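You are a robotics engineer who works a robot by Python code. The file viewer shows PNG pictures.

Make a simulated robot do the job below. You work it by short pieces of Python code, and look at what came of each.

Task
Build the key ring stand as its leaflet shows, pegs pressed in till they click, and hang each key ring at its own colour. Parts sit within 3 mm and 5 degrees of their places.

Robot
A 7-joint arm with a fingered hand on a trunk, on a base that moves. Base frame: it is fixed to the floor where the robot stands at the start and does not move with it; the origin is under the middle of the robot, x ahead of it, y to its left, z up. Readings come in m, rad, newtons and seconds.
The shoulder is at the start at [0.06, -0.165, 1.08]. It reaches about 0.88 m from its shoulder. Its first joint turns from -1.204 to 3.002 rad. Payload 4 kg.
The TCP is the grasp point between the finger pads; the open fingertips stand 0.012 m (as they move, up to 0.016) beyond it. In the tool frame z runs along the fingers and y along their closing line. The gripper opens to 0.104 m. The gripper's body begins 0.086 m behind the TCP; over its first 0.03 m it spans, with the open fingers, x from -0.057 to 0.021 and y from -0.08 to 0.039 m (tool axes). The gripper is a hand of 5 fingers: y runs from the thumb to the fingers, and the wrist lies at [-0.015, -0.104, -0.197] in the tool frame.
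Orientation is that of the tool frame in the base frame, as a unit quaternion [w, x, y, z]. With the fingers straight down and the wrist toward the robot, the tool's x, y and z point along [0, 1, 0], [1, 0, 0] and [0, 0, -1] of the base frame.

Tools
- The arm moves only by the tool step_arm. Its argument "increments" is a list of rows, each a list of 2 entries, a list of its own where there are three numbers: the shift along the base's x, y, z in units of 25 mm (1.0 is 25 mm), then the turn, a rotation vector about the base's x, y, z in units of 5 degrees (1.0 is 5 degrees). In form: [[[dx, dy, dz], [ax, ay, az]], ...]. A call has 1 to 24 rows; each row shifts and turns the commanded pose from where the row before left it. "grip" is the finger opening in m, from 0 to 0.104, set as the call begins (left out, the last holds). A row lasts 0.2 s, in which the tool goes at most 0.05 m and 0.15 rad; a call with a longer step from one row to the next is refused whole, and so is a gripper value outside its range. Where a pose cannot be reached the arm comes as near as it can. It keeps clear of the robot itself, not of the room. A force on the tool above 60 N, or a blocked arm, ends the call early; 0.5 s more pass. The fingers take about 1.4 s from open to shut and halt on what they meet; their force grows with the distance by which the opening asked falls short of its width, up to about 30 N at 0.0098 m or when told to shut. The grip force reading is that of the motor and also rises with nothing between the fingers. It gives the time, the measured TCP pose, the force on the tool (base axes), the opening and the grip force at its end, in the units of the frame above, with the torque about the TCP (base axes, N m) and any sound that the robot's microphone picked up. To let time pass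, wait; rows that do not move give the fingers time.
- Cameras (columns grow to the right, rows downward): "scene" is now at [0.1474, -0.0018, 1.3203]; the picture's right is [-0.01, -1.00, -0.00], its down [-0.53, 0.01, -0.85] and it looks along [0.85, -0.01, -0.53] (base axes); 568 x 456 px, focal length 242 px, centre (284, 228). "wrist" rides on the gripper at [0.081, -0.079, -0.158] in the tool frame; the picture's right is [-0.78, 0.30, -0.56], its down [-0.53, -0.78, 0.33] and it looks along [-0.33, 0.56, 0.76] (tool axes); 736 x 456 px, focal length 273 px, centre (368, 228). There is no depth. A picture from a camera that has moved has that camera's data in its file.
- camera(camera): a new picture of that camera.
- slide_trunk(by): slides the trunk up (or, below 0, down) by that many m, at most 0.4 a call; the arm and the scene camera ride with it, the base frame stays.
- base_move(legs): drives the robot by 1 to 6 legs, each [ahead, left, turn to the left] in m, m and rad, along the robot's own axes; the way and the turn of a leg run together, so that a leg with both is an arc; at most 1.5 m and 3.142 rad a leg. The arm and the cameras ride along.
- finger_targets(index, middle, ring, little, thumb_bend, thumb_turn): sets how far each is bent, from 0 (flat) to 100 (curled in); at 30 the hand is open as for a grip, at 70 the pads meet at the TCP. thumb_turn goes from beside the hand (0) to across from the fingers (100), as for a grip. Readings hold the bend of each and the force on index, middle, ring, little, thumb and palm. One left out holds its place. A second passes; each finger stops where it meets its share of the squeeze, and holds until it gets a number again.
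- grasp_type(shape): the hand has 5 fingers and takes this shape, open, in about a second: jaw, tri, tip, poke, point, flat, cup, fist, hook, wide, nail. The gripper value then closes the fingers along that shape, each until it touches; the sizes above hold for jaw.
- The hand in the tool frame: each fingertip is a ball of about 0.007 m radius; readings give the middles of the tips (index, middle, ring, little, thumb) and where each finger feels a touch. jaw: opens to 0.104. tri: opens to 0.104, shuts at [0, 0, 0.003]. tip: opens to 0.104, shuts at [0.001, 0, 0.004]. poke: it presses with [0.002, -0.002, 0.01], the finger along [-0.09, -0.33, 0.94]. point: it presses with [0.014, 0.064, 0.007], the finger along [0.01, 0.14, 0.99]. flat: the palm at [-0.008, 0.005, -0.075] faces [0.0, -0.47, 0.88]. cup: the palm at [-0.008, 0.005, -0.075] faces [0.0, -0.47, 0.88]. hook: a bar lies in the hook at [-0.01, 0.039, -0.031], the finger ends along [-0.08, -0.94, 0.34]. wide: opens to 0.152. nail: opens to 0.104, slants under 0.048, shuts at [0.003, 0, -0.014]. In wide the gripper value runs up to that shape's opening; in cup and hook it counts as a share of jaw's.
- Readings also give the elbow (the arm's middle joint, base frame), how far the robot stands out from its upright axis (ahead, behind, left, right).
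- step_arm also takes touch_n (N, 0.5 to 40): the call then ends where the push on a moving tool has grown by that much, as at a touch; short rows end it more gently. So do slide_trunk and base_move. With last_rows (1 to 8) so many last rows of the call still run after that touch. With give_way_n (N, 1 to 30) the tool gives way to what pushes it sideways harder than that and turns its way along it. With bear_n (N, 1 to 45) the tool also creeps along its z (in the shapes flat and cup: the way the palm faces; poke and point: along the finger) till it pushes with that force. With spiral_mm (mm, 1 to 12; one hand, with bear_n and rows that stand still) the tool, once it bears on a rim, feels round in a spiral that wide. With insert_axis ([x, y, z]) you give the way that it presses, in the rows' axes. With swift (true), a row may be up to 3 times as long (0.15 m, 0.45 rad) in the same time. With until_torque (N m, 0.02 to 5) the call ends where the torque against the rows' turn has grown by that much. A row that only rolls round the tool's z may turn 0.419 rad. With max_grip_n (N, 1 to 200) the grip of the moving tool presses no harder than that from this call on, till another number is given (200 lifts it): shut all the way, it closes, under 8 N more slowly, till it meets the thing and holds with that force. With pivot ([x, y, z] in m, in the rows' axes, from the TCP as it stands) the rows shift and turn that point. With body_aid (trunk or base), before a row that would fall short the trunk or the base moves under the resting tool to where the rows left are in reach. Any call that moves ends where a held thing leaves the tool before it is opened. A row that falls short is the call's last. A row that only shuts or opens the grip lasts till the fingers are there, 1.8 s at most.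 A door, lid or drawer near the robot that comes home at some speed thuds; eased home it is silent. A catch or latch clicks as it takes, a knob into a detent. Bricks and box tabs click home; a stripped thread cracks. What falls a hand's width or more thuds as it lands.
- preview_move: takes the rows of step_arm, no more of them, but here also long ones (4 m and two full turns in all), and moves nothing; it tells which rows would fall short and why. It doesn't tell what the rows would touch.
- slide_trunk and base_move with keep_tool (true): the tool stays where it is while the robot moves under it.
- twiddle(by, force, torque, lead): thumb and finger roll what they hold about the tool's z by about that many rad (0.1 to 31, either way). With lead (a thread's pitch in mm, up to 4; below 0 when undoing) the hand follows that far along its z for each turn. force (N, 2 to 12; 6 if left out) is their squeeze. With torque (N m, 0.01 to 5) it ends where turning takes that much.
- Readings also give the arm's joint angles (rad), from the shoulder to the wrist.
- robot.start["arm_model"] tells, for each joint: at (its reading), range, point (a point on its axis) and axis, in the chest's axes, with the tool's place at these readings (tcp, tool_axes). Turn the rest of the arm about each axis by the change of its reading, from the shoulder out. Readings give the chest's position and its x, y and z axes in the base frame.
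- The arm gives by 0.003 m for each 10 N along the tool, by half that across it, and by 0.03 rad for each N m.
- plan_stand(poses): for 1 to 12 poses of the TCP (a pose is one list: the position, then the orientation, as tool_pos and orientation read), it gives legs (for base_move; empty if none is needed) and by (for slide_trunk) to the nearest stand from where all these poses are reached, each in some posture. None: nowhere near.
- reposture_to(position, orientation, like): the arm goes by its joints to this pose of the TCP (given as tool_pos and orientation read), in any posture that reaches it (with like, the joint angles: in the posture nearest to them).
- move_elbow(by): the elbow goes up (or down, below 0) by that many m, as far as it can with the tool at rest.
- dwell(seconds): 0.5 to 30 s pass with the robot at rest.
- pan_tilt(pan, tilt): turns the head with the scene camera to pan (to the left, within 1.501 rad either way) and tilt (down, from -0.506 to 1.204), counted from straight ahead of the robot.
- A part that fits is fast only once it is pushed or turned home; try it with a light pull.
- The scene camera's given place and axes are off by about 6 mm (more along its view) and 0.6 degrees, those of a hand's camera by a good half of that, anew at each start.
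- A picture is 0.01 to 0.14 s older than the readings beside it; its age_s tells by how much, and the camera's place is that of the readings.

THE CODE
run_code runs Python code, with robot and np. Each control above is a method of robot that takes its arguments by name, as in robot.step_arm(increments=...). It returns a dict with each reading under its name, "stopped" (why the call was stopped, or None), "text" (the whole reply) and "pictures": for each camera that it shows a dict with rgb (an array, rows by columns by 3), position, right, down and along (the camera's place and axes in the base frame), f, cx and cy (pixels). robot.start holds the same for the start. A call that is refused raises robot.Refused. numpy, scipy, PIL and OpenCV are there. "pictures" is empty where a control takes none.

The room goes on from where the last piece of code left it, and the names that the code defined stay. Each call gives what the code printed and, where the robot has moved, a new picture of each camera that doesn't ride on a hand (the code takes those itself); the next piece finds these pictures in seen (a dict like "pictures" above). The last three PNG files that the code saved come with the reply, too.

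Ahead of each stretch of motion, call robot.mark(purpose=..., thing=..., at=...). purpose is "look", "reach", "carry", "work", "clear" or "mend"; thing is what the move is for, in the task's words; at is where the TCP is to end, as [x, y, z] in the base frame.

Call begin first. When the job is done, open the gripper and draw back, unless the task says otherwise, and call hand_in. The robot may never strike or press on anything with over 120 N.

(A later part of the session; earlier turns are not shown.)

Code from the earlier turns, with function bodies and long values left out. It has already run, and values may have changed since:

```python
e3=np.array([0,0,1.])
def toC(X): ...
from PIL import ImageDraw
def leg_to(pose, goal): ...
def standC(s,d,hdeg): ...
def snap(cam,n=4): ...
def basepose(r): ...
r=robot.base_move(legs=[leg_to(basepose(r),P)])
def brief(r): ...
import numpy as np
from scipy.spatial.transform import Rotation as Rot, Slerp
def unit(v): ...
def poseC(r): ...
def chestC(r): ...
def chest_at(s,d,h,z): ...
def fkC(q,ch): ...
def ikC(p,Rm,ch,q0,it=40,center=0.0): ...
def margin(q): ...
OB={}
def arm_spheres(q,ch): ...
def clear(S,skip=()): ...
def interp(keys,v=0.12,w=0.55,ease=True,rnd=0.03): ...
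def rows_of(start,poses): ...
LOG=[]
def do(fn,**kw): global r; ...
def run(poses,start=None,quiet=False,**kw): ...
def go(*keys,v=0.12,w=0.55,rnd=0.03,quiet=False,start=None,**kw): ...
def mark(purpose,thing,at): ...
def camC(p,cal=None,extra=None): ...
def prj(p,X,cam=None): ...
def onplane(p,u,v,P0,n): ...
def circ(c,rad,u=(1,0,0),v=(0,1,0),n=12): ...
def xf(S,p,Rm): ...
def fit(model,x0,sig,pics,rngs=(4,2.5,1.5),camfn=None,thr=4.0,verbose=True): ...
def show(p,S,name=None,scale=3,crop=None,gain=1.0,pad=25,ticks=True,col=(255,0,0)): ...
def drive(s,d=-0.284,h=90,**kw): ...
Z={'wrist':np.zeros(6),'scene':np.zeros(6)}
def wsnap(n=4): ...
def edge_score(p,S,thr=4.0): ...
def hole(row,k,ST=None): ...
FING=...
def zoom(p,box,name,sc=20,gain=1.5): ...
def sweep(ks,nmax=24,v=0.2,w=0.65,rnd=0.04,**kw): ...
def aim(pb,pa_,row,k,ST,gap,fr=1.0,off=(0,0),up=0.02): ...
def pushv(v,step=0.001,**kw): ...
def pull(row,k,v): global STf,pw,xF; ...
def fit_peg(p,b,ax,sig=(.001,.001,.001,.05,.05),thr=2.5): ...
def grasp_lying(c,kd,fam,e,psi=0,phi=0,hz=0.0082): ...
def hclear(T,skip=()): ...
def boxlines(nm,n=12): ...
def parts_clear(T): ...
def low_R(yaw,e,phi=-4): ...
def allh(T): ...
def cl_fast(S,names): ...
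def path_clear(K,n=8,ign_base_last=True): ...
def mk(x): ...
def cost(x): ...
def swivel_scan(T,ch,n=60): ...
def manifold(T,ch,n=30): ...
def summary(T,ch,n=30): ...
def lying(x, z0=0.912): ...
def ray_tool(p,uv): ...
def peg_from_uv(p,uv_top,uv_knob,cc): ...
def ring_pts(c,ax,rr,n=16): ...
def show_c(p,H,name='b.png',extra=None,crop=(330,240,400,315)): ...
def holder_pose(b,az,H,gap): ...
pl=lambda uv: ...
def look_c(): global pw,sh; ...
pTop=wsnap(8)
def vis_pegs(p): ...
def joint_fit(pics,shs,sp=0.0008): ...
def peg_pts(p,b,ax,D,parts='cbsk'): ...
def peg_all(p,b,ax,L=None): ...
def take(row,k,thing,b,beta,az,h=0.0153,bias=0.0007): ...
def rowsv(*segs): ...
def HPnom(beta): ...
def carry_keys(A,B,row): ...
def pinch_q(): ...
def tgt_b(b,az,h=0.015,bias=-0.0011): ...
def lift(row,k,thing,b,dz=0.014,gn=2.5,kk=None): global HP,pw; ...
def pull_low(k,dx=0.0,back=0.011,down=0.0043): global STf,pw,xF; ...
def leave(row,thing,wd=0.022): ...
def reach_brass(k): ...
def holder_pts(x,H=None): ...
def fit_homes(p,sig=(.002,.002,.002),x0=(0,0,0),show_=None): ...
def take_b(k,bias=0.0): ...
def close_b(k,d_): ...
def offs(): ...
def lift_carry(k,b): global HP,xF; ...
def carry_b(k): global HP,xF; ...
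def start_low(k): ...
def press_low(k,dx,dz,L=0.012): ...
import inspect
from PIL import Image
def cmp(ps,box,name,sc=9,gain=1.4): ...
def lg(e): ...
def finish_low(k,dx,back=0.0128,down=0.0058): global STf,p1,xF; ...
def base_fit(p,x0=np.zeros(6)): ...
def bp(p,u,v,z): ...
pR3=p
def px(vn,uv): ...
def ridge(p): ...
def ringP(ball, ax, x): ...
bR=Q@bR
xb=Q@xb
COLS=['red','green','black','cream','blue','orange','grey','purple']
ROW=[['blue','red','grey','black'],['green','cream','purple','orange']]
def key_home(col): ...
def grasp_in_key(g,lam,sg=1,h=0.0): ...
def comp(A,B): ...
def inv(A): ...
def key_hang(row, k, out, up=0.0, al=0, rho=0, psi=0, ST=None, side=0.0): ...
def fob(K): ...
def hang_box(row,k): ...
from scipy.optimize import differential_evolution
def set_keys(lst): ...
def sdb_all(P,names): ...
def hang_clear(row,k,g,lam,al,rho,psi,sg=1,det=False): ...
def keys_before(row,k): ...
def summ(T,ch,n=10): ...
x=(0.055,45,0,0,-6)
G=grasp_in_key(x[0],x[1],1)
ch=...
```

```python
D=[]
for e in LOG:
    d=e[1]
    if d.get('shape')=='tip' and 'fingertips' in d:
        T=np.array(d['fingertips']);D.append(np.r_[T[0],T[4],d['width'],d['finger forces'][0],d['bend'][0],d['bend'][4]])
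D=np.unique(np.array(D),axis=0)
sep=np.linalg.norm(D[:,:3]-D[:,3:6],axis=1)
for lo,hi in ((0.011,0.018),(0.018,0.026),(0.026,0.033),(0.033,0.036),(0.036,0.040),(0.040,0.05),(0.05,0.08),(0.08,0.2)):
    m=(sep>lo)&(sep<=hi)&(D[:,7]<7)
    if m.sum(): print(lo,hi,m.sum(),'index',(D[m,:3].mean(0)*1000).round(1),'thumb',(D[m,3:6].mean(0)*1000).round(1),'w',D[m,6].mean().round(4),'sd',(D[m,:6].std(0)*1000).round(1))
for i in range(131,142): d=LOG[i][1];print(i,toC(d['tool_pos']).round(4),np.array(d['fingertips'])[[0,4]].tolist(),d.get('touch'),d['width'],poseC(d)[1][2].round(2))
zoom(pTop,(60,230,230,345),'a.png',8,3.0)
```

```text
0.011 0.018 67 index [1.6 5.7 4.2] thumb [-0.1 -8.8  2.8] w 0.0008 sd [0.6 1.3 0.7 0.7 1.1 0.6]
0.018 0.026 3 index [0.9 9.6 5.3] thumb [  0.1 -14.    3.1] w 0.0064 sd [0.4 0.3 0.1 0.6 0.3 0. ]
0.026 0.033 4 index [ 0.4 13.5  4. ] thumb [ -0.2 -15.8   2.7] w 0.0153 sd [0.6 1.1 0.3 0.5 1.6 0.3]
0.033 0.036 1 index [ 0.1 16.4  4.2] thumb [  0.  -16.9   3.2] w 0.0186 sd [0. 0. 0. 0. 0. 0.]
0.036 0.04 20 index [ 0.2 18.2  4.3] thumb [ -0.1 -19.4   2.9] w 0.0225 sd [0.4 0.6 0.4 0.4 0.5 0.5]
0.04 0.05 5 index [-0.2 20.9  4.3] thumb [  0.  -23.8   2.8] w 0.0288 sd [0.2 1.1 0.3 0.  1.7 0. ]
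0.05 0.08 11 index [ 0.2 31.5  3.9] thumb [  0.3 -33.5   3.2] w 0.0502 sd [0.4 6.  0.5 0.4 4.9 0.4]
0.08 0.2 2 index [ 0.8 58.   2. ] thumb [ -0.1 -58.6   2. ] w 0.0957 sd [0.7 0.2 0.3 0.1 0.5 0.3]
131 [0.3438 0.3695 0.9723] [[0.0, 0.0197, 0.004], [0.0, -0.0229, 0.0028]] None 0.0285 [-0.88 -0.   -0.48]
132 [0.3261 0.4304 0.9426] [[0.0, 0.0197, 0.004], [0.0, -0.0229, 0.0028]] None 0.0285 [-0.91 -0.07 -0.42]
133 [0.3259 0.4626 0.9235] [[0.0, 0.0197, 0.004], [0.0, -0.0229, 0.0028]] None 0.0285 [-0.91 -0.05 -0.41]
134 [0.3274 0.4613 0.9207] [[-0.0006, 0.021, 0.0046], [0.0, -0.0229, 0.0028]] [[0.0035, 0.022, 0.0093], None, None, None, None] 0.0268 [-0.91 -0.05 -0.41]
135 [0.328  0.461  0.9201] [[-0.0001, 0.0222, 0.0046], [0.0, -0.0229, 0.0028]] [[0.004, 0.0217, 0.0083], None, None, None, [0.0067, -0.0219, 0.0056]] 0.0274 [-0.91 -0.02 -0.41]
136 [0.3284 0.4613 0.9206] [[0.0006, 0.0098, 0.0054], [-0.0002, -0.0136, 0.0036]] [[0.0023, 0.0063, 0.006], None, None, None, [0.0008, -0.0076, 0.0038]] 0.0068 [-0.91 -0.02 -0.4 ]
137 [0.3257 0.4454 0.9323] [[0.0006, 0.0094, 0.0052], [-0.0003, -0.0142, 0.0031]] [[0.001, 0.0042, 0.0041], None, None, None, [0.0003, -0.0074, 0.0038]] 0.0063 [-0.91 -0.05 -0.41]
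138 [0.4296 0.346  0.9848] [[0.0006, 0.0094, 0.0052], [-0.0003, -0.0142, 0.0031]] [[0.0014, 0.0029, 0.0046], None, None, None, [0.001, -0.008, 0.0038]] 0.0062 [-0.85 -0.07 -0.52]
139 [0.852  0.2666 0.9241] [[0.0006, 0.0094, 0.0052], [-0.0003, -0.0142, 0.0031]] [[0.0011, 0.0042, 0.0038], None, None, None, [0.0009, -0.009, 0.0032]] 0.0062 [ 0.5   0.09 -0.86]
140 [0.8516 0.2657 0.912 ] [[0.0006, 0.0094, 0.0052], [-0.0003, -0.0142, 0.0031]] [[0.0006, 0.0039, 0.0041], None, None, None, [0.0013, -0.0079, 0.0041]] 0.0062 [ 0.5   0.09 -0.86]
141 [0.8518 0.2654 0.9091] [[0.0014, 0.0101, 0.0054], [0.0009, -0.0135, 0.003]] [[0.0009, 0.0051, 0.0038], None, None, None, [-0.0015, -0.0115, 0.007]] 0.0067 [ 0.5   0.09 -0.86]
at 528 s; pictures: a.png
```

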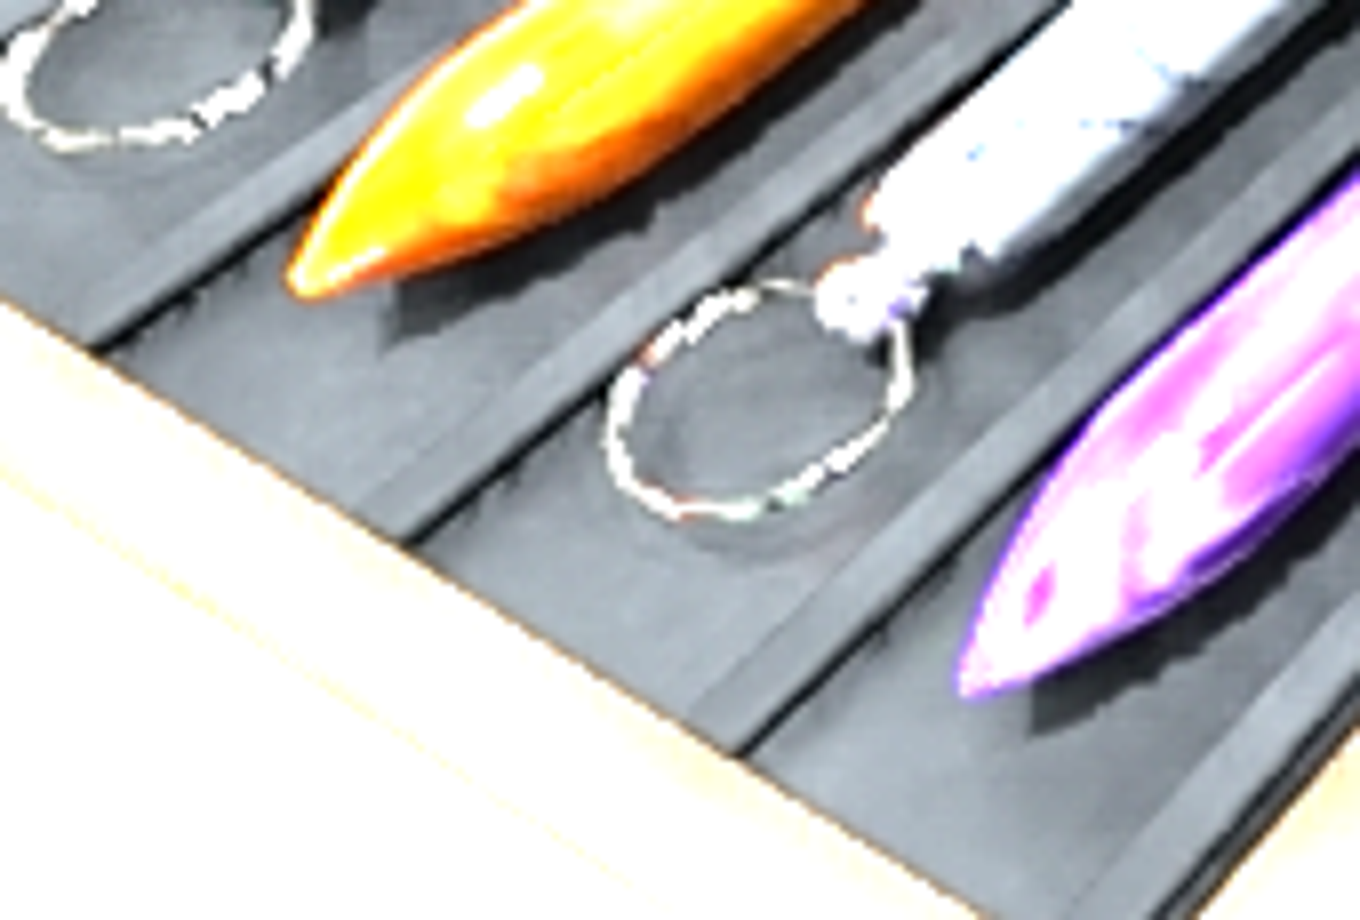

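```python
cy_=unit(np.array([0.02,1,0.05]));cx_=unit(np.cross(cy_,e3));QK=np.array([cx_,cy_,np.cross(cx_,cy_)])
PK=np.array([0.0004,-0.0016,0.0038])
def grasp_in_key(g,lam,sg=1,h=0.0):
    l=np.radians(lam);t=np.array([0,1.,0]);n=e3
    z=-n*np.cos(l)+t*np.sin(l);x=sg*(-t*np.cos(l)-n*np.sin(l));Rn=np.array([x,np.cross(z,x),z]).T@QK
    return t*g+n*h-Rn@PK,Rn
PY=np.array([0.009,0.025,0.045,0.06,0.068,0.076,0.083,0.089,0.0933]);PR_=np.array([0.006,0.0067,0.0074,0.0079,0.008,0.0072,0.0053,0.003,0.0005])
YS=np.r_[np.arange(0.0105,0.07,0.0035),np.arange(0.071,0.0905,0.002)]
def key_sil(p,K,prof=None,ball=True,ys=YS):
    pr=PR_ if prof is None else prof;oc=camC(p,Z)[0];t=K[1][:,1]
    rr=np.interp(ys,PY,pr);sl=(np.interp(ys+0.001,PY,pr)-np.interp(ys-0.001,PY,pr))/0.002
    P=K[0]+np.outer(ys,t);v=oc-P;v/=np.linalg.norm(v,axis=1)[:,None];ct=v@t;w=v-np.outer(ct,t);st=np.linalg.norm(w,axis=1);w/=st[:,None];e=np.cross(t,w)
    c=np.clip(sl*ct/st,-0.95,0.95);s_=np.sqrt(1-c*c);out=[]
    for sg in (1,-1):
        rad=w*c[:,None]+sg*e*s_[:,None];T=t+rad*sl[:,None];out.append(np.c_[P+rad*rr[:,None],T/np.linalg.norm(T,axis=1)[:,None]])
    if ball:
        vv=unit(oc-K[0]);a=unit(-t+vv*(t@vv));b_=np.cross(vv,a);an=np.radians([-100,-50,-20,20,50,100])
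        out.append(np.c_[K[0]+0.003*(np.outer(np.cos(an),a)+np.outer(np.sin(an),b_)),-np.outer(np.sin(an),a)+np.outer(np.cos(an),b_)])
        w0=unit(vv-t*(t@vv));e0=np.cross(t,w0);an=np.radians([-40,-15,15,40]);c0=K[0]+t*CAPY
        out.append(np.c_[c0+pr[0]*(np.outer(np.cos(an),w0)+np.outer(np.sin(an),e0)),-np.outer(np.sin(an),w0)+np.outer(np.cos(an),e0)])
    return np.concatenate(out)
CAPY=0.008
def ring_circ(K,n=24): return xf(circ([0,-0.010,0],0.0105,n=n),*K)
def kpose(x,K,g=0.045):
    Q=Rot.from_rotvec(K[1]@np.array([x[3],0,x[4]])).as_matrix();c=K[0]+K[1][:,1]*g
    return c+x[:3]+Q@(K[0]-c),Q@K[1]
cols=['blue','orange','grey','purple','cream']
def md(x,i):
    p=[pTop,pR3][i];pr=PR_+x[:9]
    return np.concatenate([key_sil(p,(key_home(c)[0]+x[9+3*i:12+3*i],key_home(c)[1]),pr,ball=False) for c in (cols if i==0 else ['blue','cream','green','red'])])
x,sd=fit(md,np.zeros(15),[.0007]*9+[.002]*6,[pTop,pR3],(3,2,1.3));print((x*1000).round(2),(sd*1000).round(2))
PRf=PR_+x[:9]
S=np.concatenate([np.r_[key_sil(pTop,(key_home(c)[0]+x[9:12],key_home(c)[1]),PRf),ring_circ((key_home(c)[0]+x[9:12],key_home(c)[1]))] for c in COLS]);show(pTop,S,'a.png',scale=5,crop=(40,130,322,345),gain=1.3)
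```

```text
fit med|res| px [(0.23, 267), (0.15, 216)]
[ 0.48  0.42  0.39  0.37  0.45  0.64  0.53  0.24  0.    0.43  0.05 -0.82 -1.06 -0.71  0.96] [0.12 0.08 0.07 0.09 0.13 0.1  0.11 0.13 0.7  0.16 0.19 0.16 0.1  0.26 0.26]
at 528 s; pictures: a.png
```

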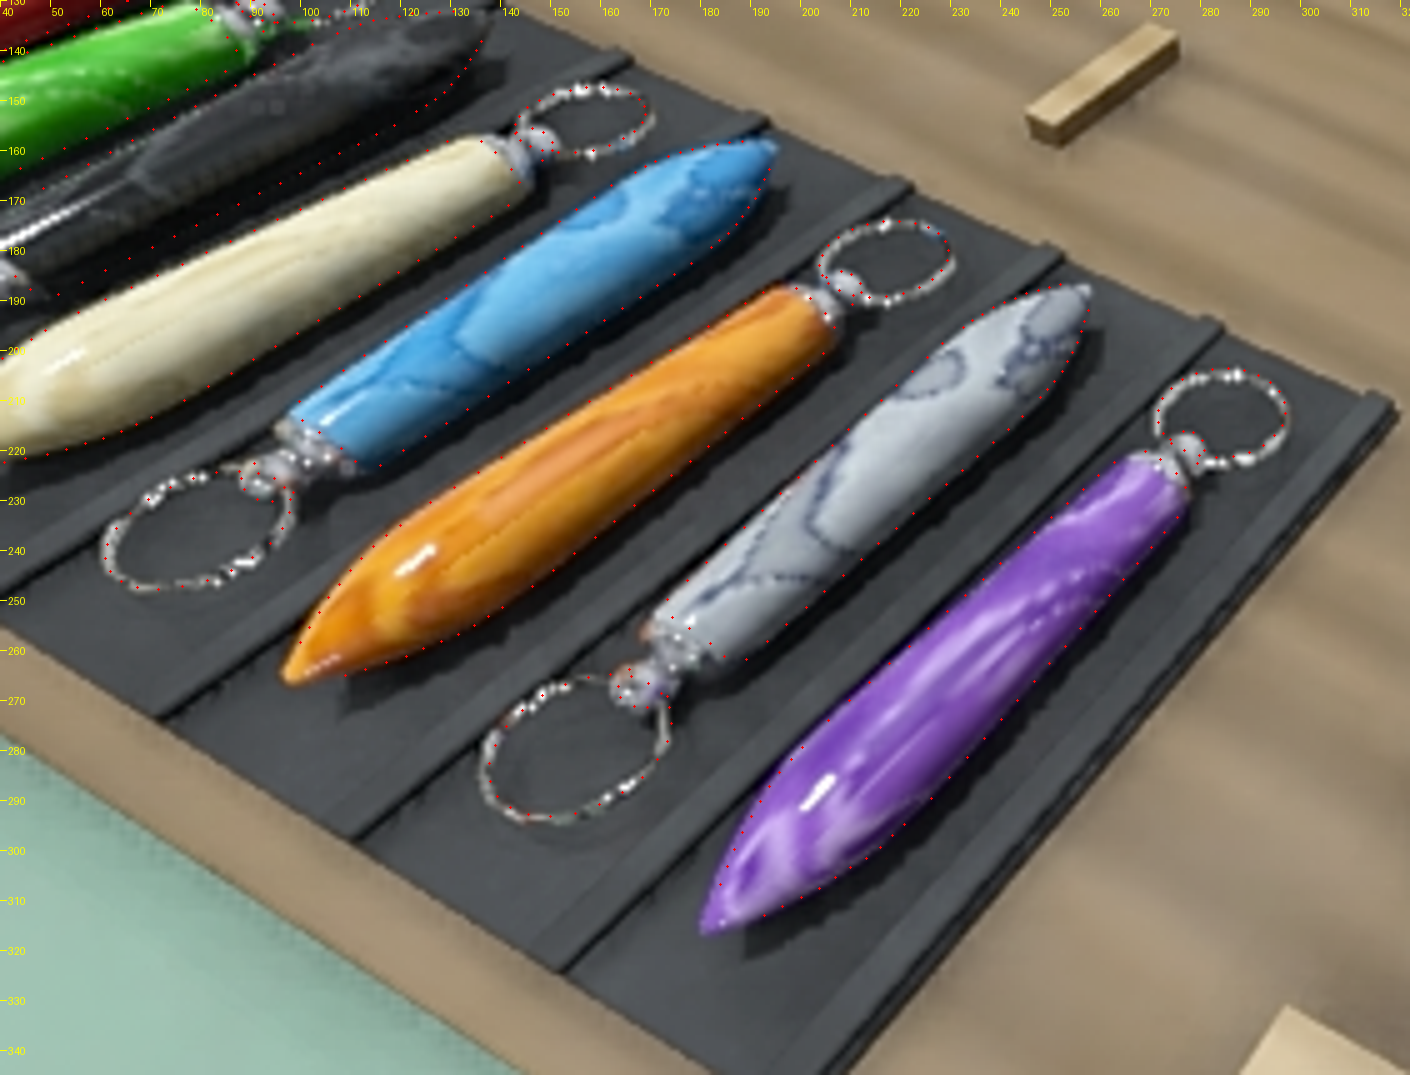

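```python
PR_=PRf-0.0001
FOB=np.array([[0,y,0,float(np.interp(y,PY,PR_))] for y in (0.010,0.018,0.026,0.034,0.042,0.05,0.058,0.066,0.074,0.082,0.089)])
for k_ in [k_ for k_ in OB if k_.startswith('peg')]: OB.pop(k_)
for a,row in (('s',0),('b',1)):
    for k in range(4): hp,n=hole(row,k);OB[f'{a}p{k}']=(hp+n*0.0155,bR.copy(),np.array([0.004,0.0155,0.004]))
ALLOW={'leaflet':0.003,'ribR':0.0,'base':0.004}
def way0(k,al0,al1,rho,psi,ST=None,side=0.0):
    W1=key_hang(0,k,0.0415,0.002,al0,rho,psi,ST);W0=(W1[0]-W1[1][:,1]*0.036+xb*side,W1[1])
    return [W0,W1,key_hang(0,k,0.029,0.0,(al0+al1)/2,rho,psi,ST),key_hang(0,k,0.017,0.0,al1,rho,psi,ST),key_hang(0,k,0.017,-0.008,al1,rho,psi,ST)]
def way_clear(W,G,own,det=False):
    names=[n_ for n_ in OB if n_ not in('wall',)];al=np.array([ALLOW.get(n_,0.004 if n_.startswith('key') else 0) for n_ in names]);res=[]
    Ws=[W[0],((W[0][0]+W[1][0])/2,W[0][1])]+W[1:]
    for i,K in enumerate(Ws):
        D=sdb_all(allh(comp(K,G)),names)+al[:,None];cf=sdb_all(fob(K),names).min(1)+al+0.002
        if i>=3: cf[names.index(own)]=1
        a,j=np.unravel_index(D.argmin(),D.shape);res+=[(round(float(D.min()),4),names[a],int(j),i),(round(float(cf.min()),4),'fob-'+names[cf.argmin()],-1,i)]
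    return sorted(res)[:4] if det else min(res)
UP={}
for k in range(4):
    keys_before(0,k)
    f=lambda x:-(min(way_clear(way0(k,*x[2:]),grasp_in_key(x[0],x[1],1),f'sp{k}')[0],0.009)-1.5e-5*(x[3]**2+x[4]**2+0.3*x[5]**2+0.3*(x[2]-x[3])**2))
    s=differential_evolution(f,[(0.04,0.058),(42,52),(-12,0),(-6,6),(-10,10),(-16,10)],seed=0,maxiter=16,popsize=7,tol=0.02,polish=False)
    UP[k]=s.x;print(k,(s.x*[1000,1,1,1,1,1]).round(0),way_clear(way0(k,*s.x[2:]),grasp_in_key(s.x[0],s.x[1],1),f'sp{k}',True))
```

```text
0 [49. 48. -4.  0. -3. -2.] [(0.0049, 'PL1', 35, 4), (0.0049, 'PL1', 35, 5), (0.0049, 'fob-sp0', -1, 0), (0.005, 'leaflet', 0, 2)]
1 [51. 49. -3.  0. -2. -7.] [(0.0049, 'fob-sp1', -1, 0), (0.005, 'fob-lowrail', -1, 2), (0.0052, 'key00', 37, 4), (0.0052, 'key00', 37, 5)]
2 [49. 49. -3.  2.  0. -6.] [(0.0049, 'fob-sp2', -1, 0), (0.0049, 'key01', 37, 4), (0.0049, 'key01', 37, 5), (0.0051, 'fob-lowrail', -1, 2)]
3 [51. 46. -4.  3.  3. -5.] [(0.0049, 'fob-sp3', -1, 0), (0.0051, 'PR1', 25, 4), (0.0051, 'PR1', 25, 5), (0.0054, 'fob-lowrail', -1, 2)]
at 528 s; pictures: none, as the robot has not moved
```

```python
set_keys([])
INTRAY=list(COLS)
OB['rings']=(np.array([0.632,0.25,0.899]),np.eye(3),np.array([0.145,0.065,0.010]))
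GG,LAM=0.050,48
sh=np.zeros(3)
def pick_pose(col,g=None,lam=None,sg=1,h=0.0,K=None):
    K=K or key_home(col);return comp(K,grasp_in_key(g or GG,LAM if lam is None else lam,sg,h))
A=pick_pose('blue',h=0.018);B=poseC(r);sl=Slerp([0,1],Rot.from_matrix([B[1],A[1]]));f=lambda t:sl(t).as_matrix()
print(np.degrees(np.linalg.norm(Rot.from_matrix(A[1]@B[1].T).as_rotvec())),A[0],A[1].T.round(2))
K=[(B[0]+[0.045,0.0,0.035],B[1]),(np.array([0.57,0.37,1.09]),f(0.2)),(np.array([0.65,0.285,1.0]),f(0.85)),(A[0]+[0,0,0.03],A[1]),A]
ps=sweep(K)
def pclear(ps,G=None,skip=()):
    names=[n_ for n_ in OB if n_ not in skip];out=[]
    for i,T in enumerate(ps):
        D=sdb_all(allh(T),names);a,j=np.unravel_index(D.argmin(),D.shape);o=(round(float(D.min()),3),names[a],int(j),i)
        if G is not None:
            cf=sdb_all(fob(comp(T,inv(G))),names).min(1);o=min(o,(round(float(cf.min()),3),'fob-'+names[cf.argmin()],-1,i))
        out.append(o)
    return out
print(sorted(pclear(ps))[:8])
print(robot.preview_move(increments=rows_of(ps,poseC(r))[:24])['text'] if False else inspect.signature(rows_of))
```

```text
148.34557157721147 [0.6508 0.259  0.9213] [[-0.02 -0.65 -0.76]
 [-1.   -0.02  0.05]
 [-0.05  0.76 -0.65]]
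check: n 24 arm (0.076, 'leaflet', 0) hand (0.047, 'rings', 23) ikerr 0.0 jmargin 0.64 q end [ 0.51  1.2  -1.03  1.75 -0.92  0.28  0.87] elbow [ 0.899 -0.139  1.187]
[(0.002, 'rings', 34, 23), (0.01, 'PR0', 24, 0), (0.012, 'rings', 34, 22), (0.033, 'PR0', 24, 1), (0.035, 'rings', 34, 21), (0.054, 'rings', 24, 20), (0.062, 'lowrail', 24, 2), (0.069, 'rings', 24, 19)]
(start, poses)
at 528 s; pictures: none, as the robot has not moved
```

```python
def qsim(ps,q0,ch,pr=True,every=3):
    q=np.array(q0);Q=[]
    for T in ps: q,e=ikC(T[0],T[1],ch,q);Q.append(np.r_[q,e,fkC(q,ch)[2][3],clear(arm_spheres(q,ch))[0]])
    Q=np.array(Q)
    if pr:
        for i in list(range(0,len(Q)-1,every))+[len(Q)-1]: print('  ',i,Q[i,:7].round(2),'e %.4f'%Q[i,7],'elb',Q[i,8:11].round(2),'clr',Q[i,11])
    return Q
Q=qsim(ps,r['joint angles'],chestC(r))
G=grasp_in_key(GG,LAM,1)
def carry_up_keys(A,B):
    # roll over the top: y goes from -s through 'down' to +s
    rv=Rot.from_matrix(B[1]@A[1].T).as_rotvec();an=np.linalg.norm(rv);ax=rv/an
    mid=Rot.from_rotvec(ax*an/2).as_matrix()@A[1]
    if mid[2,1]>0: ax=-ax;an=2*np.pi-an
    f=lambda t:Rot.from_rotvec(ax*an*t).as_matrix()@A[1]
    return f,an
Bh=comp(way0(0,-5,0,-3,-3,side=0.012)[0],G);f,an=carry_up_keys(A,Bh);print(np.degrees(an),Bh[0])
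for bs,cz in ((0.24,1.37),(0.28,1.37)):
    ch=chest_at(bs,-0.274,90,cz);A=pick_pose('blue',h=0.0)
    q0,e=ikC(A[0]+[0,0,0.0],A[1],ch,np.array([0.6,1.1,-1.2,1.2,-0.2,0.7,0.2]))
    KK=[A,(A[0]+[0,0,0.03],A[1]),(np.array([0.60,0.33,1.04]),f(0.25)),(np.array([0.50,0.40,1.16]),f(0.65)),(np.array([0.38,0.405,1.17]),f(0.95)),(Bh[0]+[0.03,-0.012,0.025],Bh[1]),Bh]
    p2=interp(KK,0.2,0.7,rnd=0.04);print(bs,cz,len(p2),sorted(pclear(p2[3:],G))[:6]);qsim(p2,q0,ch)
```

```text
0 [ 1.39  0.41 -1.43  1.4  -1.98  1.34 -0.19] e 0.0002 elb [0.71 0.1  1.25] clr 0.076
   3 [ 1.38  0.64 -1.33  1.51 -1.84  1.36 -0.16] e 0.0000 elb [0.78 0.06 1.25] clr 0.137
   6 [ 1.29  0.85 -1.23  1.56 -1.67  1.31 -0.  ] e 0.0000 elb [0.83 0.02 1.24] clr 0.197
   9 [ 1.17  0.94 -1.17  1.61 -1.55  1.19  0.25] e 0.0000 elb [ 0.85 -0.01  1.23] clr 0.214
   12 [ 1.05  1.04 -1.12  1.66 -1.43  1.03  0.48] e 0.0000 elb [ 0.87 -0.05  1.22] clr 0.235
   15 [ 0.92  1.14 -1.09  1.72 -1.3   0.83  0.69] e 0.0000 elb [ 0.89 -0.08  1.21] clr 0.228
   18 [ 0.78  1.23 -1.08  1.77 -1.16  0.6   0.87] e 0.0000 elb [ 0.9  -0.12  1.22] clr 0.194
   21 [ 0.61  1.25 -1.08  1.8  -1.    0.32  0.97] e 0.0000 elb [ 0.91 -0.14  1.21] clr 0.144
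   23 [ 0.51  1.2  -1.03  1.75 -0.92  0.28  0.87] e 0.0000 elb [ 0.9  -0.14  1.19] clr 0.115
187.73144823955255 [0.2407 0.4269 1.11  ]
0.24 1.37 29 [(0.006, 'fob-sp0', -1, 25), (0.01, 'sp0', 34, 24), (0.013, 'fob-sp1', -1, 23), (0.023, 'fob-sp2', -1, 22), (0.031, 'fob-sp2', -1, 21), (0.033, 'fob-sp3', -1, 20)]
   0 [ 0.56  1.15 -1.17  1.06 -0.2   0.81  0.07] e 0.0000 elb [ 0.71 -0.13  1.24] clr 0.108
   3 [ 0.83  1.22 -1.31  1.23 -0.59  0.79  0.29] e 0.0000 elb [ 0.72 -0.11  1.28] clr 0.18
   6 [ 1.14  1.17 -1.43  1.31 -1.07  0.93  0.47] e 0.0000 elb [ 0.71 -0.08  1.31] clr 0.203
   9 [ 1.33  1.07 -1.5   1.37 -1.4   1.11  0.51] e 0.0000 elb [ 0.69 -0.04  1.33] clr 0.17
   12 [ 1.47  0.94 -1.58  1.41 -1.64  1.29  0.45] e 0.0000 elb [0.67 0.   1.35] clr 0.158
   15 [ 1.59  0.81 -1.66  1.42 -1.83  1.43  0.32] e 0.0000 elb [0.64 0.04 1.37] clr 0.165
   18 [ 1.65  0.68 -1.77  1.49 -2.03  1.52  0.21] e 0.0000 elb [0.6  0.06 1.39] clr 0.158
   21 [ 1.69  0.55 -1.9   1.57 -2.21  1.58  0.1 ] e 0.0000 elb [0.57 0.08 1.4 ] clr 0.129
   24 [ 1.69  0.37 -2.    1.55 -2.35  1.62  0.01] e 0.0000 elb [0.51 0.11 1.4 ] clr 0.091
   27 [ 1.58  0.07 -2.03  1.28 -2.38  1.62 -0.03] e 0.0000 elb [0.41 0.13 1.36] clr 0.041
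   28 [ 1.56  0.04 -2.03  1.23 -2.38  1.61 -0.03] e 0.0000 elb [0.4  0.13 1.36] clr 0.036
0.28 1.37 29 [(0.006, 'fob-sp0', -1, 25), (0.01, 'sp0', 34, 24), (0.013, 'fob-sp1', -1, 23), (0.023, 'fob-sp2', -1, 22), (0.031, 'fob-sp2', -1, 21), (0.033, 'fob-sp3', -1, 20)]
   0 [ 0.54  1.17 -1.17  1.21 -0.2   0.68  0.08] e 0.0000 elb [ 0.75 -0.13  1.25] clr 0.108
   3 [ 0.86  1.23 -1.36  1.36 -0.64  0.67  0.37] e 0.0000 elb [ 0.76 -0.11  1.29] clr 0.18
   6 [ 1.18  1.15 -1.5   1.41 -1.12  0.85  0.59] e 0.0000 elb [ 0.75 -0.07  1.31] clr 0.203
   9 [ 1.38  1.03 -1.57  1.44 -1.43  1.07  0.63] e 0.0000 elb [ 0.73 -0.03  1.33] clr 0.17
   12 [ 1.52  0.89 -1.64  1.45 -1.64  1.27  0.56] e 0.0000 elb [0.7  0.02 1.36] clr 0.158
   15 [ 1.63  0.73 -1.73  1.44 -1.8   1.42  0.41] e 0.0000 elb [0.66 0.05 1.38] clr 0.167
   18 [ 1.69  0.59 -1.83  1.48 -1.97  1.52  0.29] e 0.0000 elb [0.62 0.08 1.4 ] clr 0.16
   21 [ 1.73  0.44 -1.95  1.53 -2.14  1.58  0.17] e 0.0000 elb [0.57 0.1  1.41] clr 0.129
   24 [ 1.72  0.24 -2.05  1.49 -2.26  1.62  0.06] e 0.0000 elb [0.51 0.12 1.41] clr 0.091
   27 [ 1.59 -0.06 -2.08  1.16 -2.29  1.59 -0.01] e 0.0000 elb [0.41 0.12 1.37] clr 0.041
   28 [ 1.57 -0.09 -2.09  1.11 -2.29  1.58 -0.02] e 0.0000 elb [0.4  0.12 1.36] clr 0.036
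at 528 s; pictures: none, as the robot has not moved
```

```python
B=poseC(r);print(min(pclear([(B[0]+[0,0,z],B[1]) for z in np.linspace(0,0.07,8)])))
mark('clear','brass peg',B[0]+[0,0,0.065])
do('slide_trunk',by=0.065);brief(r)
A=pick_pose('blue',h=0.05);B=poseC(r);sl=Slerp([0,1],Rot.from_matrix([B[1],A[1]]));f=lambda t:sl(t).as_matrix()
K=[(np.array([0.47,0.39,1.125]),f(0.03)),(np.array([0.58,0.36,1.09]),f(0.3)),(np.array([0.65,0.275,1.0]),f(0.9)),A]
ps=sweep(K);print(sorted(pclear(ps))[:5]);Q=qsim(ps,r['joint angles'],chestC(r))
print(basepose(r),leg_to(basepose(r),standC(0.25,-0.278,90)))
```

```text
(0.008, 'PR0', 24, 0)
stopped None | tcpC [0.3981 0.3971 1.122 ] F [-0.3722 -0.521  -0.4   ] M [-0.0274  0.0234 -0.04  ] w 0.0236 gf 0.0
  axesC [0.389 0.879 0.276] [ 0.676 -0.069 -0.734] [-0.626  0.472 -0.621] q [1.388, 0.393, -1.442, 1.389, -1.988, 1.33, -0.175]
  ff [0.0, 0.1, 0.1, 0.0, 0.1, 0.0] bend [61.0, 93.0, 95.0, 96.0, 61.0, 100.0] baseC [ 0.4221 -0.276 ] 90.1 chestz 1.3701 elbowC [0.7001 0.1005 1.3107]
check: n 23 arm (0.131, 'leaflet', 0) hand (0.06, 'leaflet', 0) ikerr 0.0 jmargin 0.68 q end [ 0.42  1.13 -0.98  1.67 -0.86  0.3   0.74] elbow [ 0.89  -0.139  1.228]
[(0.034, 'rings', 34, 22), (0.041, 'rings', 34, 21), (0.048, 'sp3', 34, 0), (0.06, 'rings', 24, 20), (0.066, 'leaflet', 10, 1)]
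   0 [ 1.38  0.42 -1.44  1.39 -1.98  1.32 -0.19] e 0.0001 elb [0.71 0.1  1.31] clr 0.131
   3 [ 1.32  0.64 -1.36  1.5  -1.87  1.29 -0.13] e 0.0000 elb [0.78 0.06 1.3 ] clr 0.157
   6 [ 1.21  0.81 -1.27  1.54 -1.72  1.2   0.03] e 0.0000 elb [0.82 0.02 1.29] clr 0.192
   9 [ 1.09  0.92 -1.2   1.57 -1.57  1.08  0.22] e 0.0000 elb [ 0.85 -0.02  1.27] clr 0.218
   12 [ 0.96  1.01 -1.15  1.61 -1.45  0.92  0.43] e 0.0000 elb [ 0.87 -0.05  1.26] clr 0.236
   15 [ 0.82  1.09 -1.11  1.65 -1.3   0.73  0.61] e 0.0000 elb [ 0.88 -0.08  1.26] clr 0.235
   18 [ 0.67  1.16 -1.07  1.69 -1.12  0.52  0.75] e 0.0000 elb [ 0.89 -0.11  1.26] clr 0.201
   21 [ 0.45  1.14 -0.99  1.68 -0.89  0.31  0.75] e 0.0000 elb [ 0.89 -0.14  1.23] clr 0.151
   22 [ 0.42  1.13 -0.98  1.67 -0.86  0.3   0.74] e 0.0000 elb [ 0.89 -0.14  1.23] clr 0.145
(0.6256, -0.7198, 1.297) [-0.0018316696868749538, 0.17209870093884952, -0.001965695020207381]
at 530 s; pictures: scene
```

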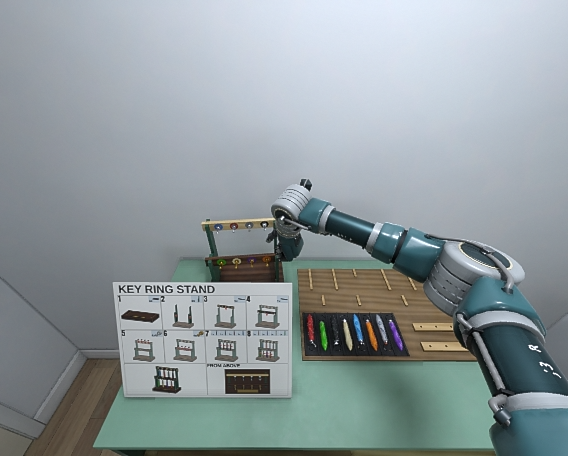

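```python
mark('reach','blue key ring',pick_pose('blue')[0])
run(ps,grip=0.026)
if not r['stopped']:
    drive(0.25,-0.278,90,keep_tool=True)
pw=wsnap(4)
S=np.concatenate([np.r_[key_sil(pw,key_home(c)),ring_circ(key_home(c))] for c in COLS]);show(pw,S,'a.png',scale=3.5,crop=(180,100,480,400),gain=1.3)
```

```text
stopped None | tcpC [0.6516 0.2579 0.9544] F [ 0.0817 -0.2887 -0.4   ] M [-0.0289 -0.0082  0.01  ] w 0.0272 gf 0.1
  axesC [-0.022 -0.653 -0.757] [-0.998 -0.026  0.051] [-0.053  0.757 -0.651] q [0.421, 1.133, -0.967, 1.676, -0.878, 0.304, 0.757]
  ff [0.1, 0.1, 0.0, 0.0, 0.1, 0.0] bend [59.0, 93.0, 95.0, 96.0, 60.0, 100.0] baseC [ 0.4221 -0.276 ] 90.1 chestz 1.3689 elbowC [ 0.8876 -0.144   1.229 ]
  >> joints allow a turn about the tool's z of: [2.094, -3.316]
stopped None | tcpC [0.6564 0.2557 0.9544] F [ 0.0399 -0.5083  0.9   ] M [ 0.0399  0.0425 -0.02  ] w 0.0272 gf 0.1
  axesC [-0.029 -0.653 -0.757] [-0.998 -0.018  0.054] [-0.049  0.757 -0.652] q [0.274, 1.166, -0.658, 1.248, -0.585, 0.794, 0.377]
  ff [0.0, 0.1, 0.0, 0.0, 0.1, 0.0] bend [59.0, 93.0, 95.0, 96.0, 60.0, 100.0] baseC [ 0.2509 -0.2793] 89.5 chestz 1.37 elbowC [ 0.7217 -0.1669  1.2352]
at 540 s; pictures: scene, a.png
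```

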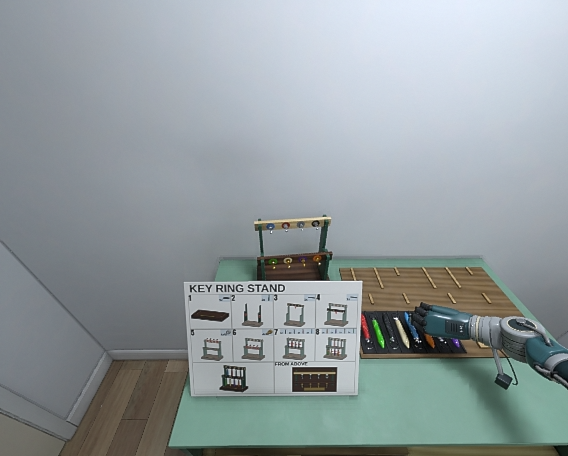

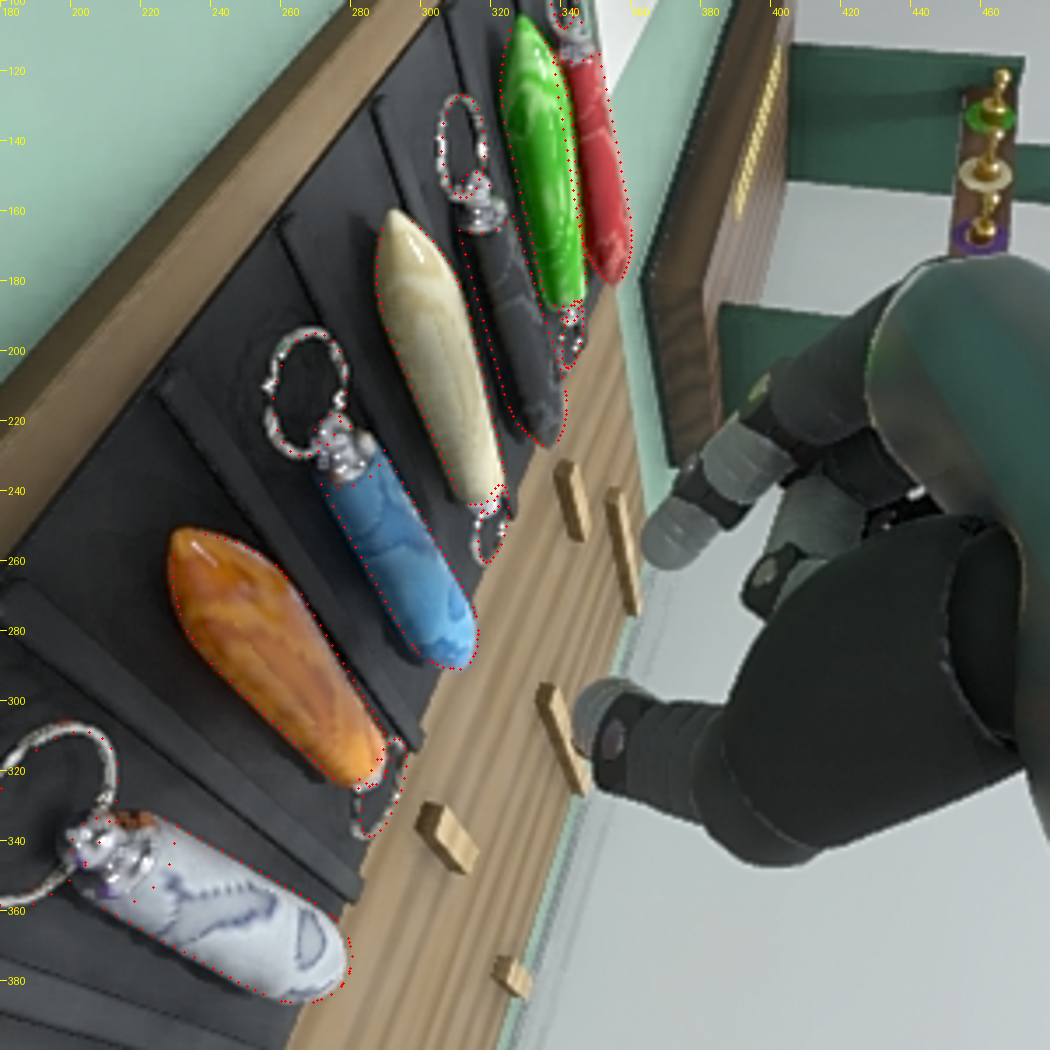

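```python
def vis_keys(p,S,owner,Ks):
    oc=camC(p,Z)[0];ok=np.ones(len(S),bool);v=S[:,:3]-oc;L=np.linalg.norm(v,axis=1);v=v/L[:,None]
    for c,K in Ks.items():
        F=np.c_[np.outer(np.arange(0.01,0.09,0.003),K[1][:,1])+K[0],np.interp(np.arange(0.01,0.09,0.003),PY,PR_)]
        w=F[None,:,:3]-oc;al=(w*v[:,None]).sum(2);dist=np.sqrt(np.maximum((w**2).sum(2)-al**2,0))
        hid=((dist<F[None,:,3]+0.001)&(al<L[:,None])).any(1);ok&=~(hid&(owner!=c))
    return ok
def key_vis(p,K,ball=True):
    # drop silhouette points hidden by the fob itself
    S=key_sil(p,K,ball=ball);oc=camC(p,Z)[0];v=S[:,:3]-oc;L=np.linalg.norm(v,axis=1);v=v/L[:,None]
    ys=np.arange(0.009,0.092,0.002);F=np.c_[np.outer(ys,K[1][:,1])+K[0],np.interp(ys,PY,PR_)]
    w=F[None,:,:3]-oc;al=(w*v[:,None]).sum(2);dist=np.sqrt(np.maximum((w**2).sum(2)-al**2,0))
    hid=((dist<F[None,:,3]*0.8-0.0003)&(al<L[:,None]-0.004)).any(1);return ~hid
def look_key(col,name='a.png',p=None):
    global pw,sh,KC
    pw=p or wsnap(4);p=pw
    Kf=lambda x:{c:(key_home(c)[0]+x,key_home(c)[1]) for c in INTRAY}
    Ks=Kf(sh);own=np.concatenate([[c]*len(key_sil(p,Ks[c])) for c in INTRAY]);S0=np.concatenate([key_sil(p,Ks[c]) for c in INTRAY])
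    ok=vis_keys(p,S0,own,Ks)&np.concatenate([key_vis(p,Ks[c]) for c in INTRAY])&((own!='black')|(col=='black'))
    cam=camC(p,Z);ok&=((S0[:,:3]-cam[0])@cam[1][:,2]>0.05)
    md=lambda x,i:np.concatenate([key_sil(p,K) for K in Kf(x).values()])[ok]
    x,sd=fit(md,sh,[.002,.002,.0015],[p],(3,2,1.3),verbose=False);sh=x;K=Kf(x)[col];okc=ok[own==col]
    md2=lambda y,i:key_sil(p,kpose([y[0],y[1],0,0,y[2]],K))[okc]
    y,sd2=fit(md2,np.zeros(3),[.0006,.0004,.01],[p],(2,1.3),verbose=False);KC=kpose([y[0],y[1],0,0,y[2]],K)
    print(' tray shift',(x*1000).round(1),'sd',(sd*1000).round(1),'score',round(edge_score(p,md(x,0))),'of',ok.sum(),'| own',(y[:2]*1000).round(1),np.degrees(y[2]).round(1),'score',round(edge_score(p,md2(y,0))),'of',okc.sum())
    tips_key(KC);c=prj(p,KC[0]+KC[1][:,1]*0.04)[0]
    show(p,np.r_[md(x,0)[own[ok]!=col],md2(y,0),ring_circ(KC)],name,scale=5,crop=(int(c[0]-95),int(c[1]-95),int(c[0]+95),int(c[1]+85)),gain=1.4);return KC
def tips_key(K,p=None):
    p=p or pw;T=p['tips'][[0,4]]@p['tool'][1].T+p['tool'][0];print(' tips in key frame (across, along, above) mm',((T-K[0])@K[1]*1000).round(1).tolist())
K=look_key('blue')
T=pick_pose('blue',h=0.014,K=K);print((T[0]-pw['tool'][0])*1000)
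go(T,start=pw['tool'],v=0.07,w=0.3,rnd=0.005,quiet=True);brief(r)
K=look_key('blue');print((pick_pose('blue',h=0.0,K=K)[0]-pw['tool'][0])*1000)
```

```text
tray shift [ 0.2 -0.7 -0.5] sd [0.  0.1 0.1] score 232 of 424 | own [ 0.2 -0.1] -0.3 score 47 of 64
 tips in key frame (across, along, above) mm [[-17.6, 49.1, 53.7], [23.0, 49.2, 52.5]]
[ -3.3865   2.5157 -38.6542]
stopped None | tcpC [0.6519 0.2577 0.9153] F [ 0.2342  0.2741 -0.2   ] M [-0.0151  0.0165  0.03  ] w 0.0272 gf 0.1
  axesC [-0.024 -0.653 -0.757] [-0.999 -0.018  0.048] [-0.045  0.757 -0.651] q [0.295, 1.07, -0.674, 1.133, -0.611, 0.819, 0.311]
  ff [0.1, 0.0, 0.0, 0.1, 0.0, 0.0] bend [59.0, 93.0, 95.0, 96.0, 60.0, 100.0] baseC [ 0.251  -0.2793] 89.5 chestz 1.37 elbowC [ 0.7074 -0.1564  1.2101]
  >> joints allow a turn about the tool's z of: [2.618, -2.618]
 tray shift [-0.  -1.1 -0.8] sd [0.  0.2 0.1] score 187 of 400 | own [ 0.2 -0.1] -0.3 score 40 of 64
 tips in key frame (across, along, above) mm [[-20.5, 51.3, 15.2], [20.1, 51.4, 14.4]]
[ -0.4841  -0.3527 -14.4451]
at 541 s; pictures: scene, a.png
```

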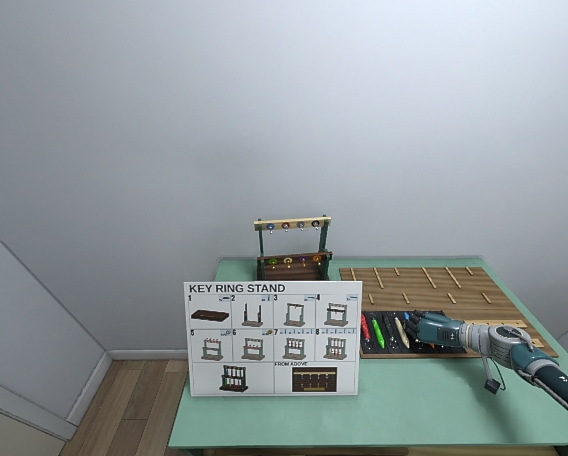

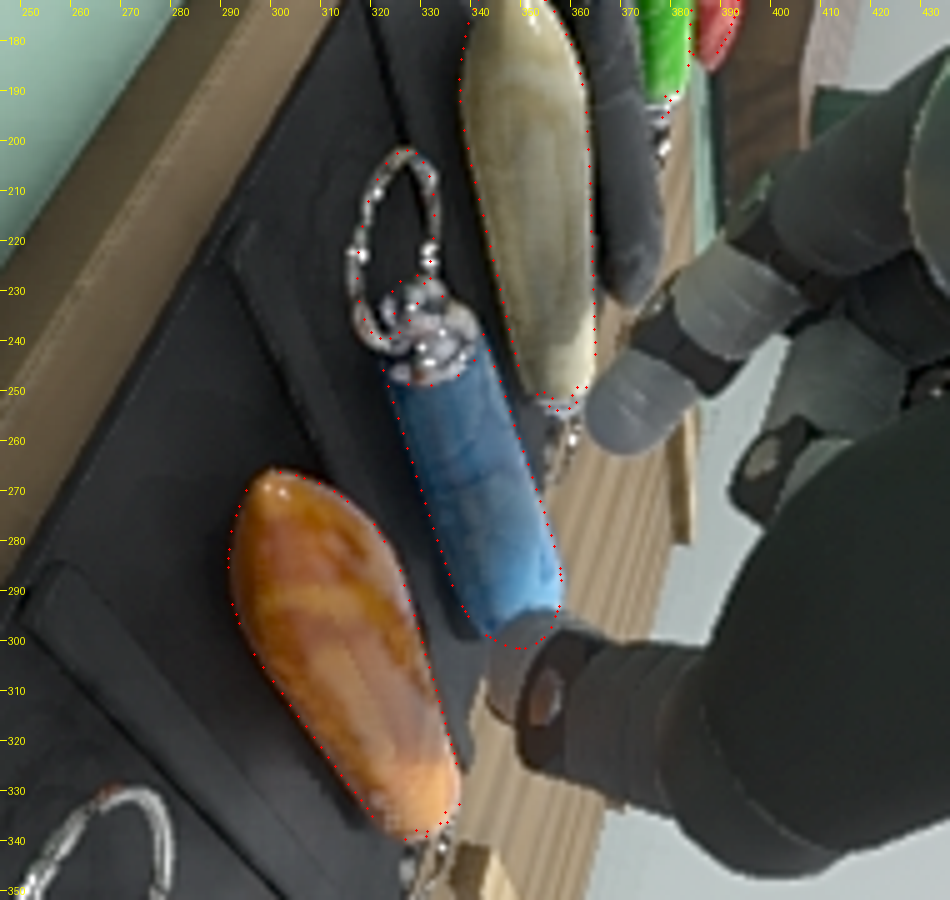

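```python
def draw_sph(p,Sph,name,crop=(330,200,450,350),sc=7,gain=1.8):
    im=Image.fromarray(np.clip(p['rgb'][crop[1]:crop[3],crop[0]:crop[2]].astype(float)*gain,0,255).astype(np.uint8)).resize(((crop[2]-crop[0])*sc,(crop[3]-crop[1])*sc),Image.BICUBIC);d=ImageDraw.Draw(im);oc=camC(p,Z)[0]
    for s in Sph:
        v=unit(s[:3]-oc);a=unit(np.cross(v,e3));b_=np.cross(v,a);an=np.linspace(0,2*np.pi,40)
        uv=(prj(p,s[:3]+s[3]*(np.outer(np.cos(an),a)+np.outer(np.sin(an),b_)))+0.5-crop[:2])*sc;d.line([tuple(u) for u in uv],fill=(255,0,0))
    im.save(name)
F2=FING.copy();F2[:3,1]+=[0.002,0.0015,0.001];F2[10:13,1]-=[0.0015,0.001,0.001]
Fw=np.c_[F2[:,:3]@pw['tool'][1].T+pw['tool'][0],F2[:,3]]
draw_sph(pw,Fw[[0,1,2,4,5,10,11,12,14,15,16,17]],'a.png');print(pw['tips'])
ps_=snap('scene',6);zoom(ps_,(400,295,520,400),'b.png',9,1.3)
```

```text
[[-0.0002  0.0194  0.0047]
 [-0.0082 -0.0043 -0.0468]
 [-0.0248 -0.0074 -0.0557]
 [-0.0354 -0.0088 -0.0618]
 [-0.0004 -0.0212  0.0034]]
at 541 s; pictures: a.png, b.png
```

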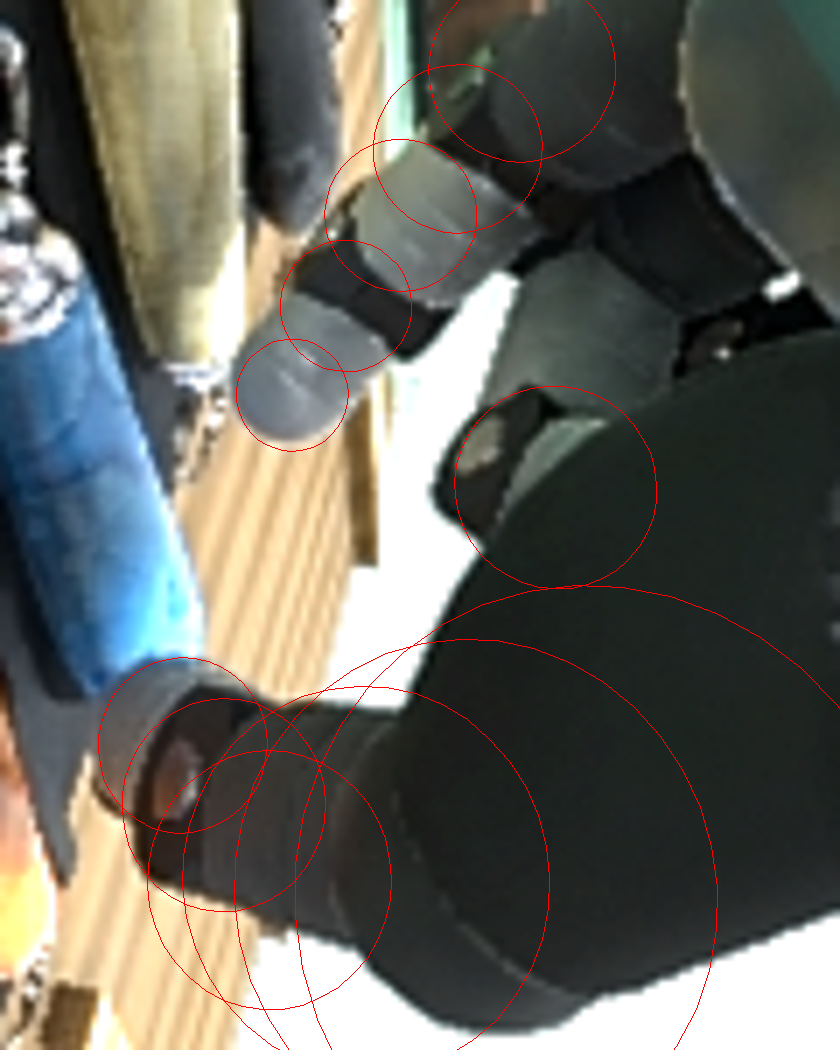

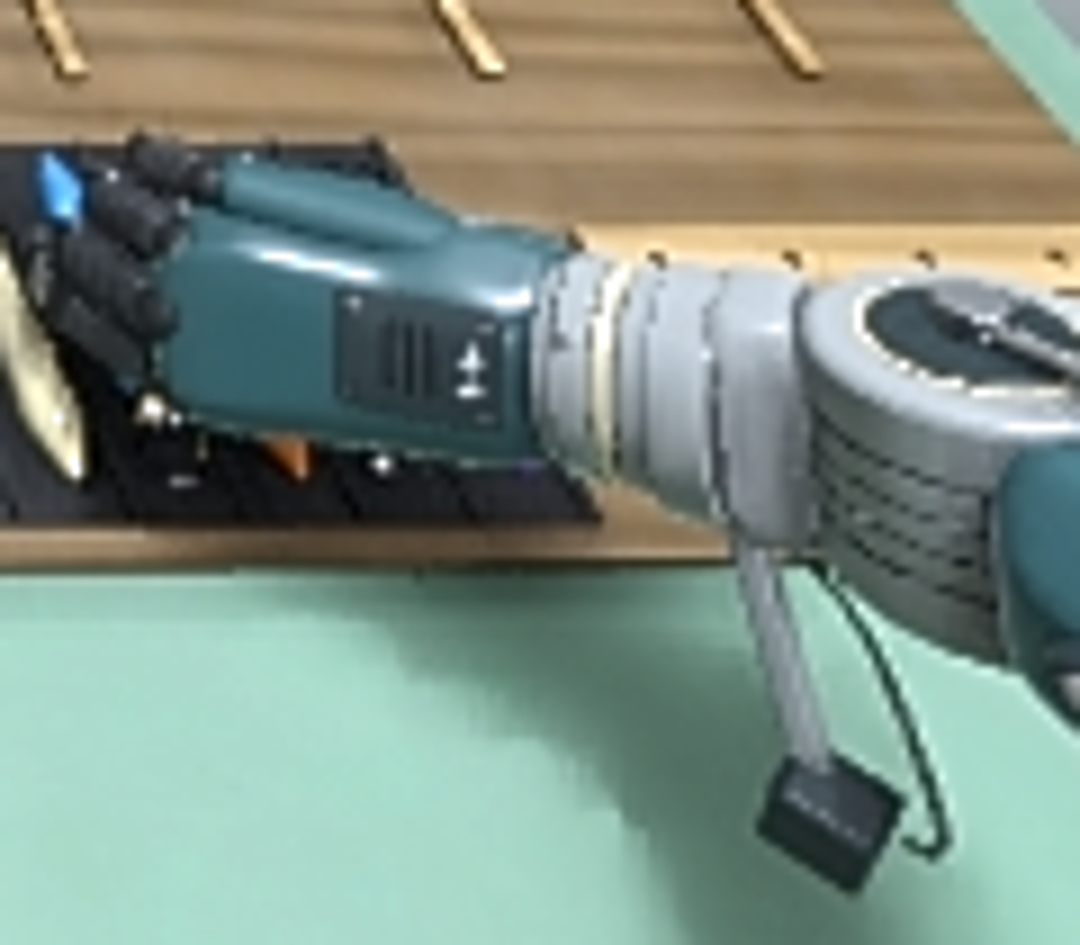

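```python
pt,Rt=pw['tool'];oc=camC(pw,Z)[0]
def sph_from(u,v,rp,x):
    U=np.array([330+u/7-0.5,200+v/7-0.5]);P=onplane(pw,*U,pt+Rt[:,0]*x,Rt[:,0]);L=np.linalg.norm(P-oc);dep=(P-oc)@camC(pw,Z)[1][:,2]
    return np.r_[Rt.T@(P-pt),rp/7/273*dep*dep/L]
for a in ((178,745,80,0),(228,785,98,0),(300,812,110,0),(370,830,122,0),(500,850,180,0),(292,385,57,0),(365,300,68,0.002),(440,222,80,0.004),(540,110,85,0.006)): print((sph_from(*a)*1000).round(1))
```

```text
[  0.  -21.4   2.9   7.3]
[ -0.  -26.8  -8.7   8.4]
[ -0.  -30.6 -21.7   8.7]
[ -0.  -33.1 -32.3   9. ]
[  0.  -36.  -48.8  12. ]
[ 0.  20.5  4.8  6.2]
[ 2.  25.8 -8.5  7.1]
[  4.   29.2 -21.9   7.9]
[  6.   35.2 -37.    8. ]
at 541 s; pictures: none, as the robot has not moved
```

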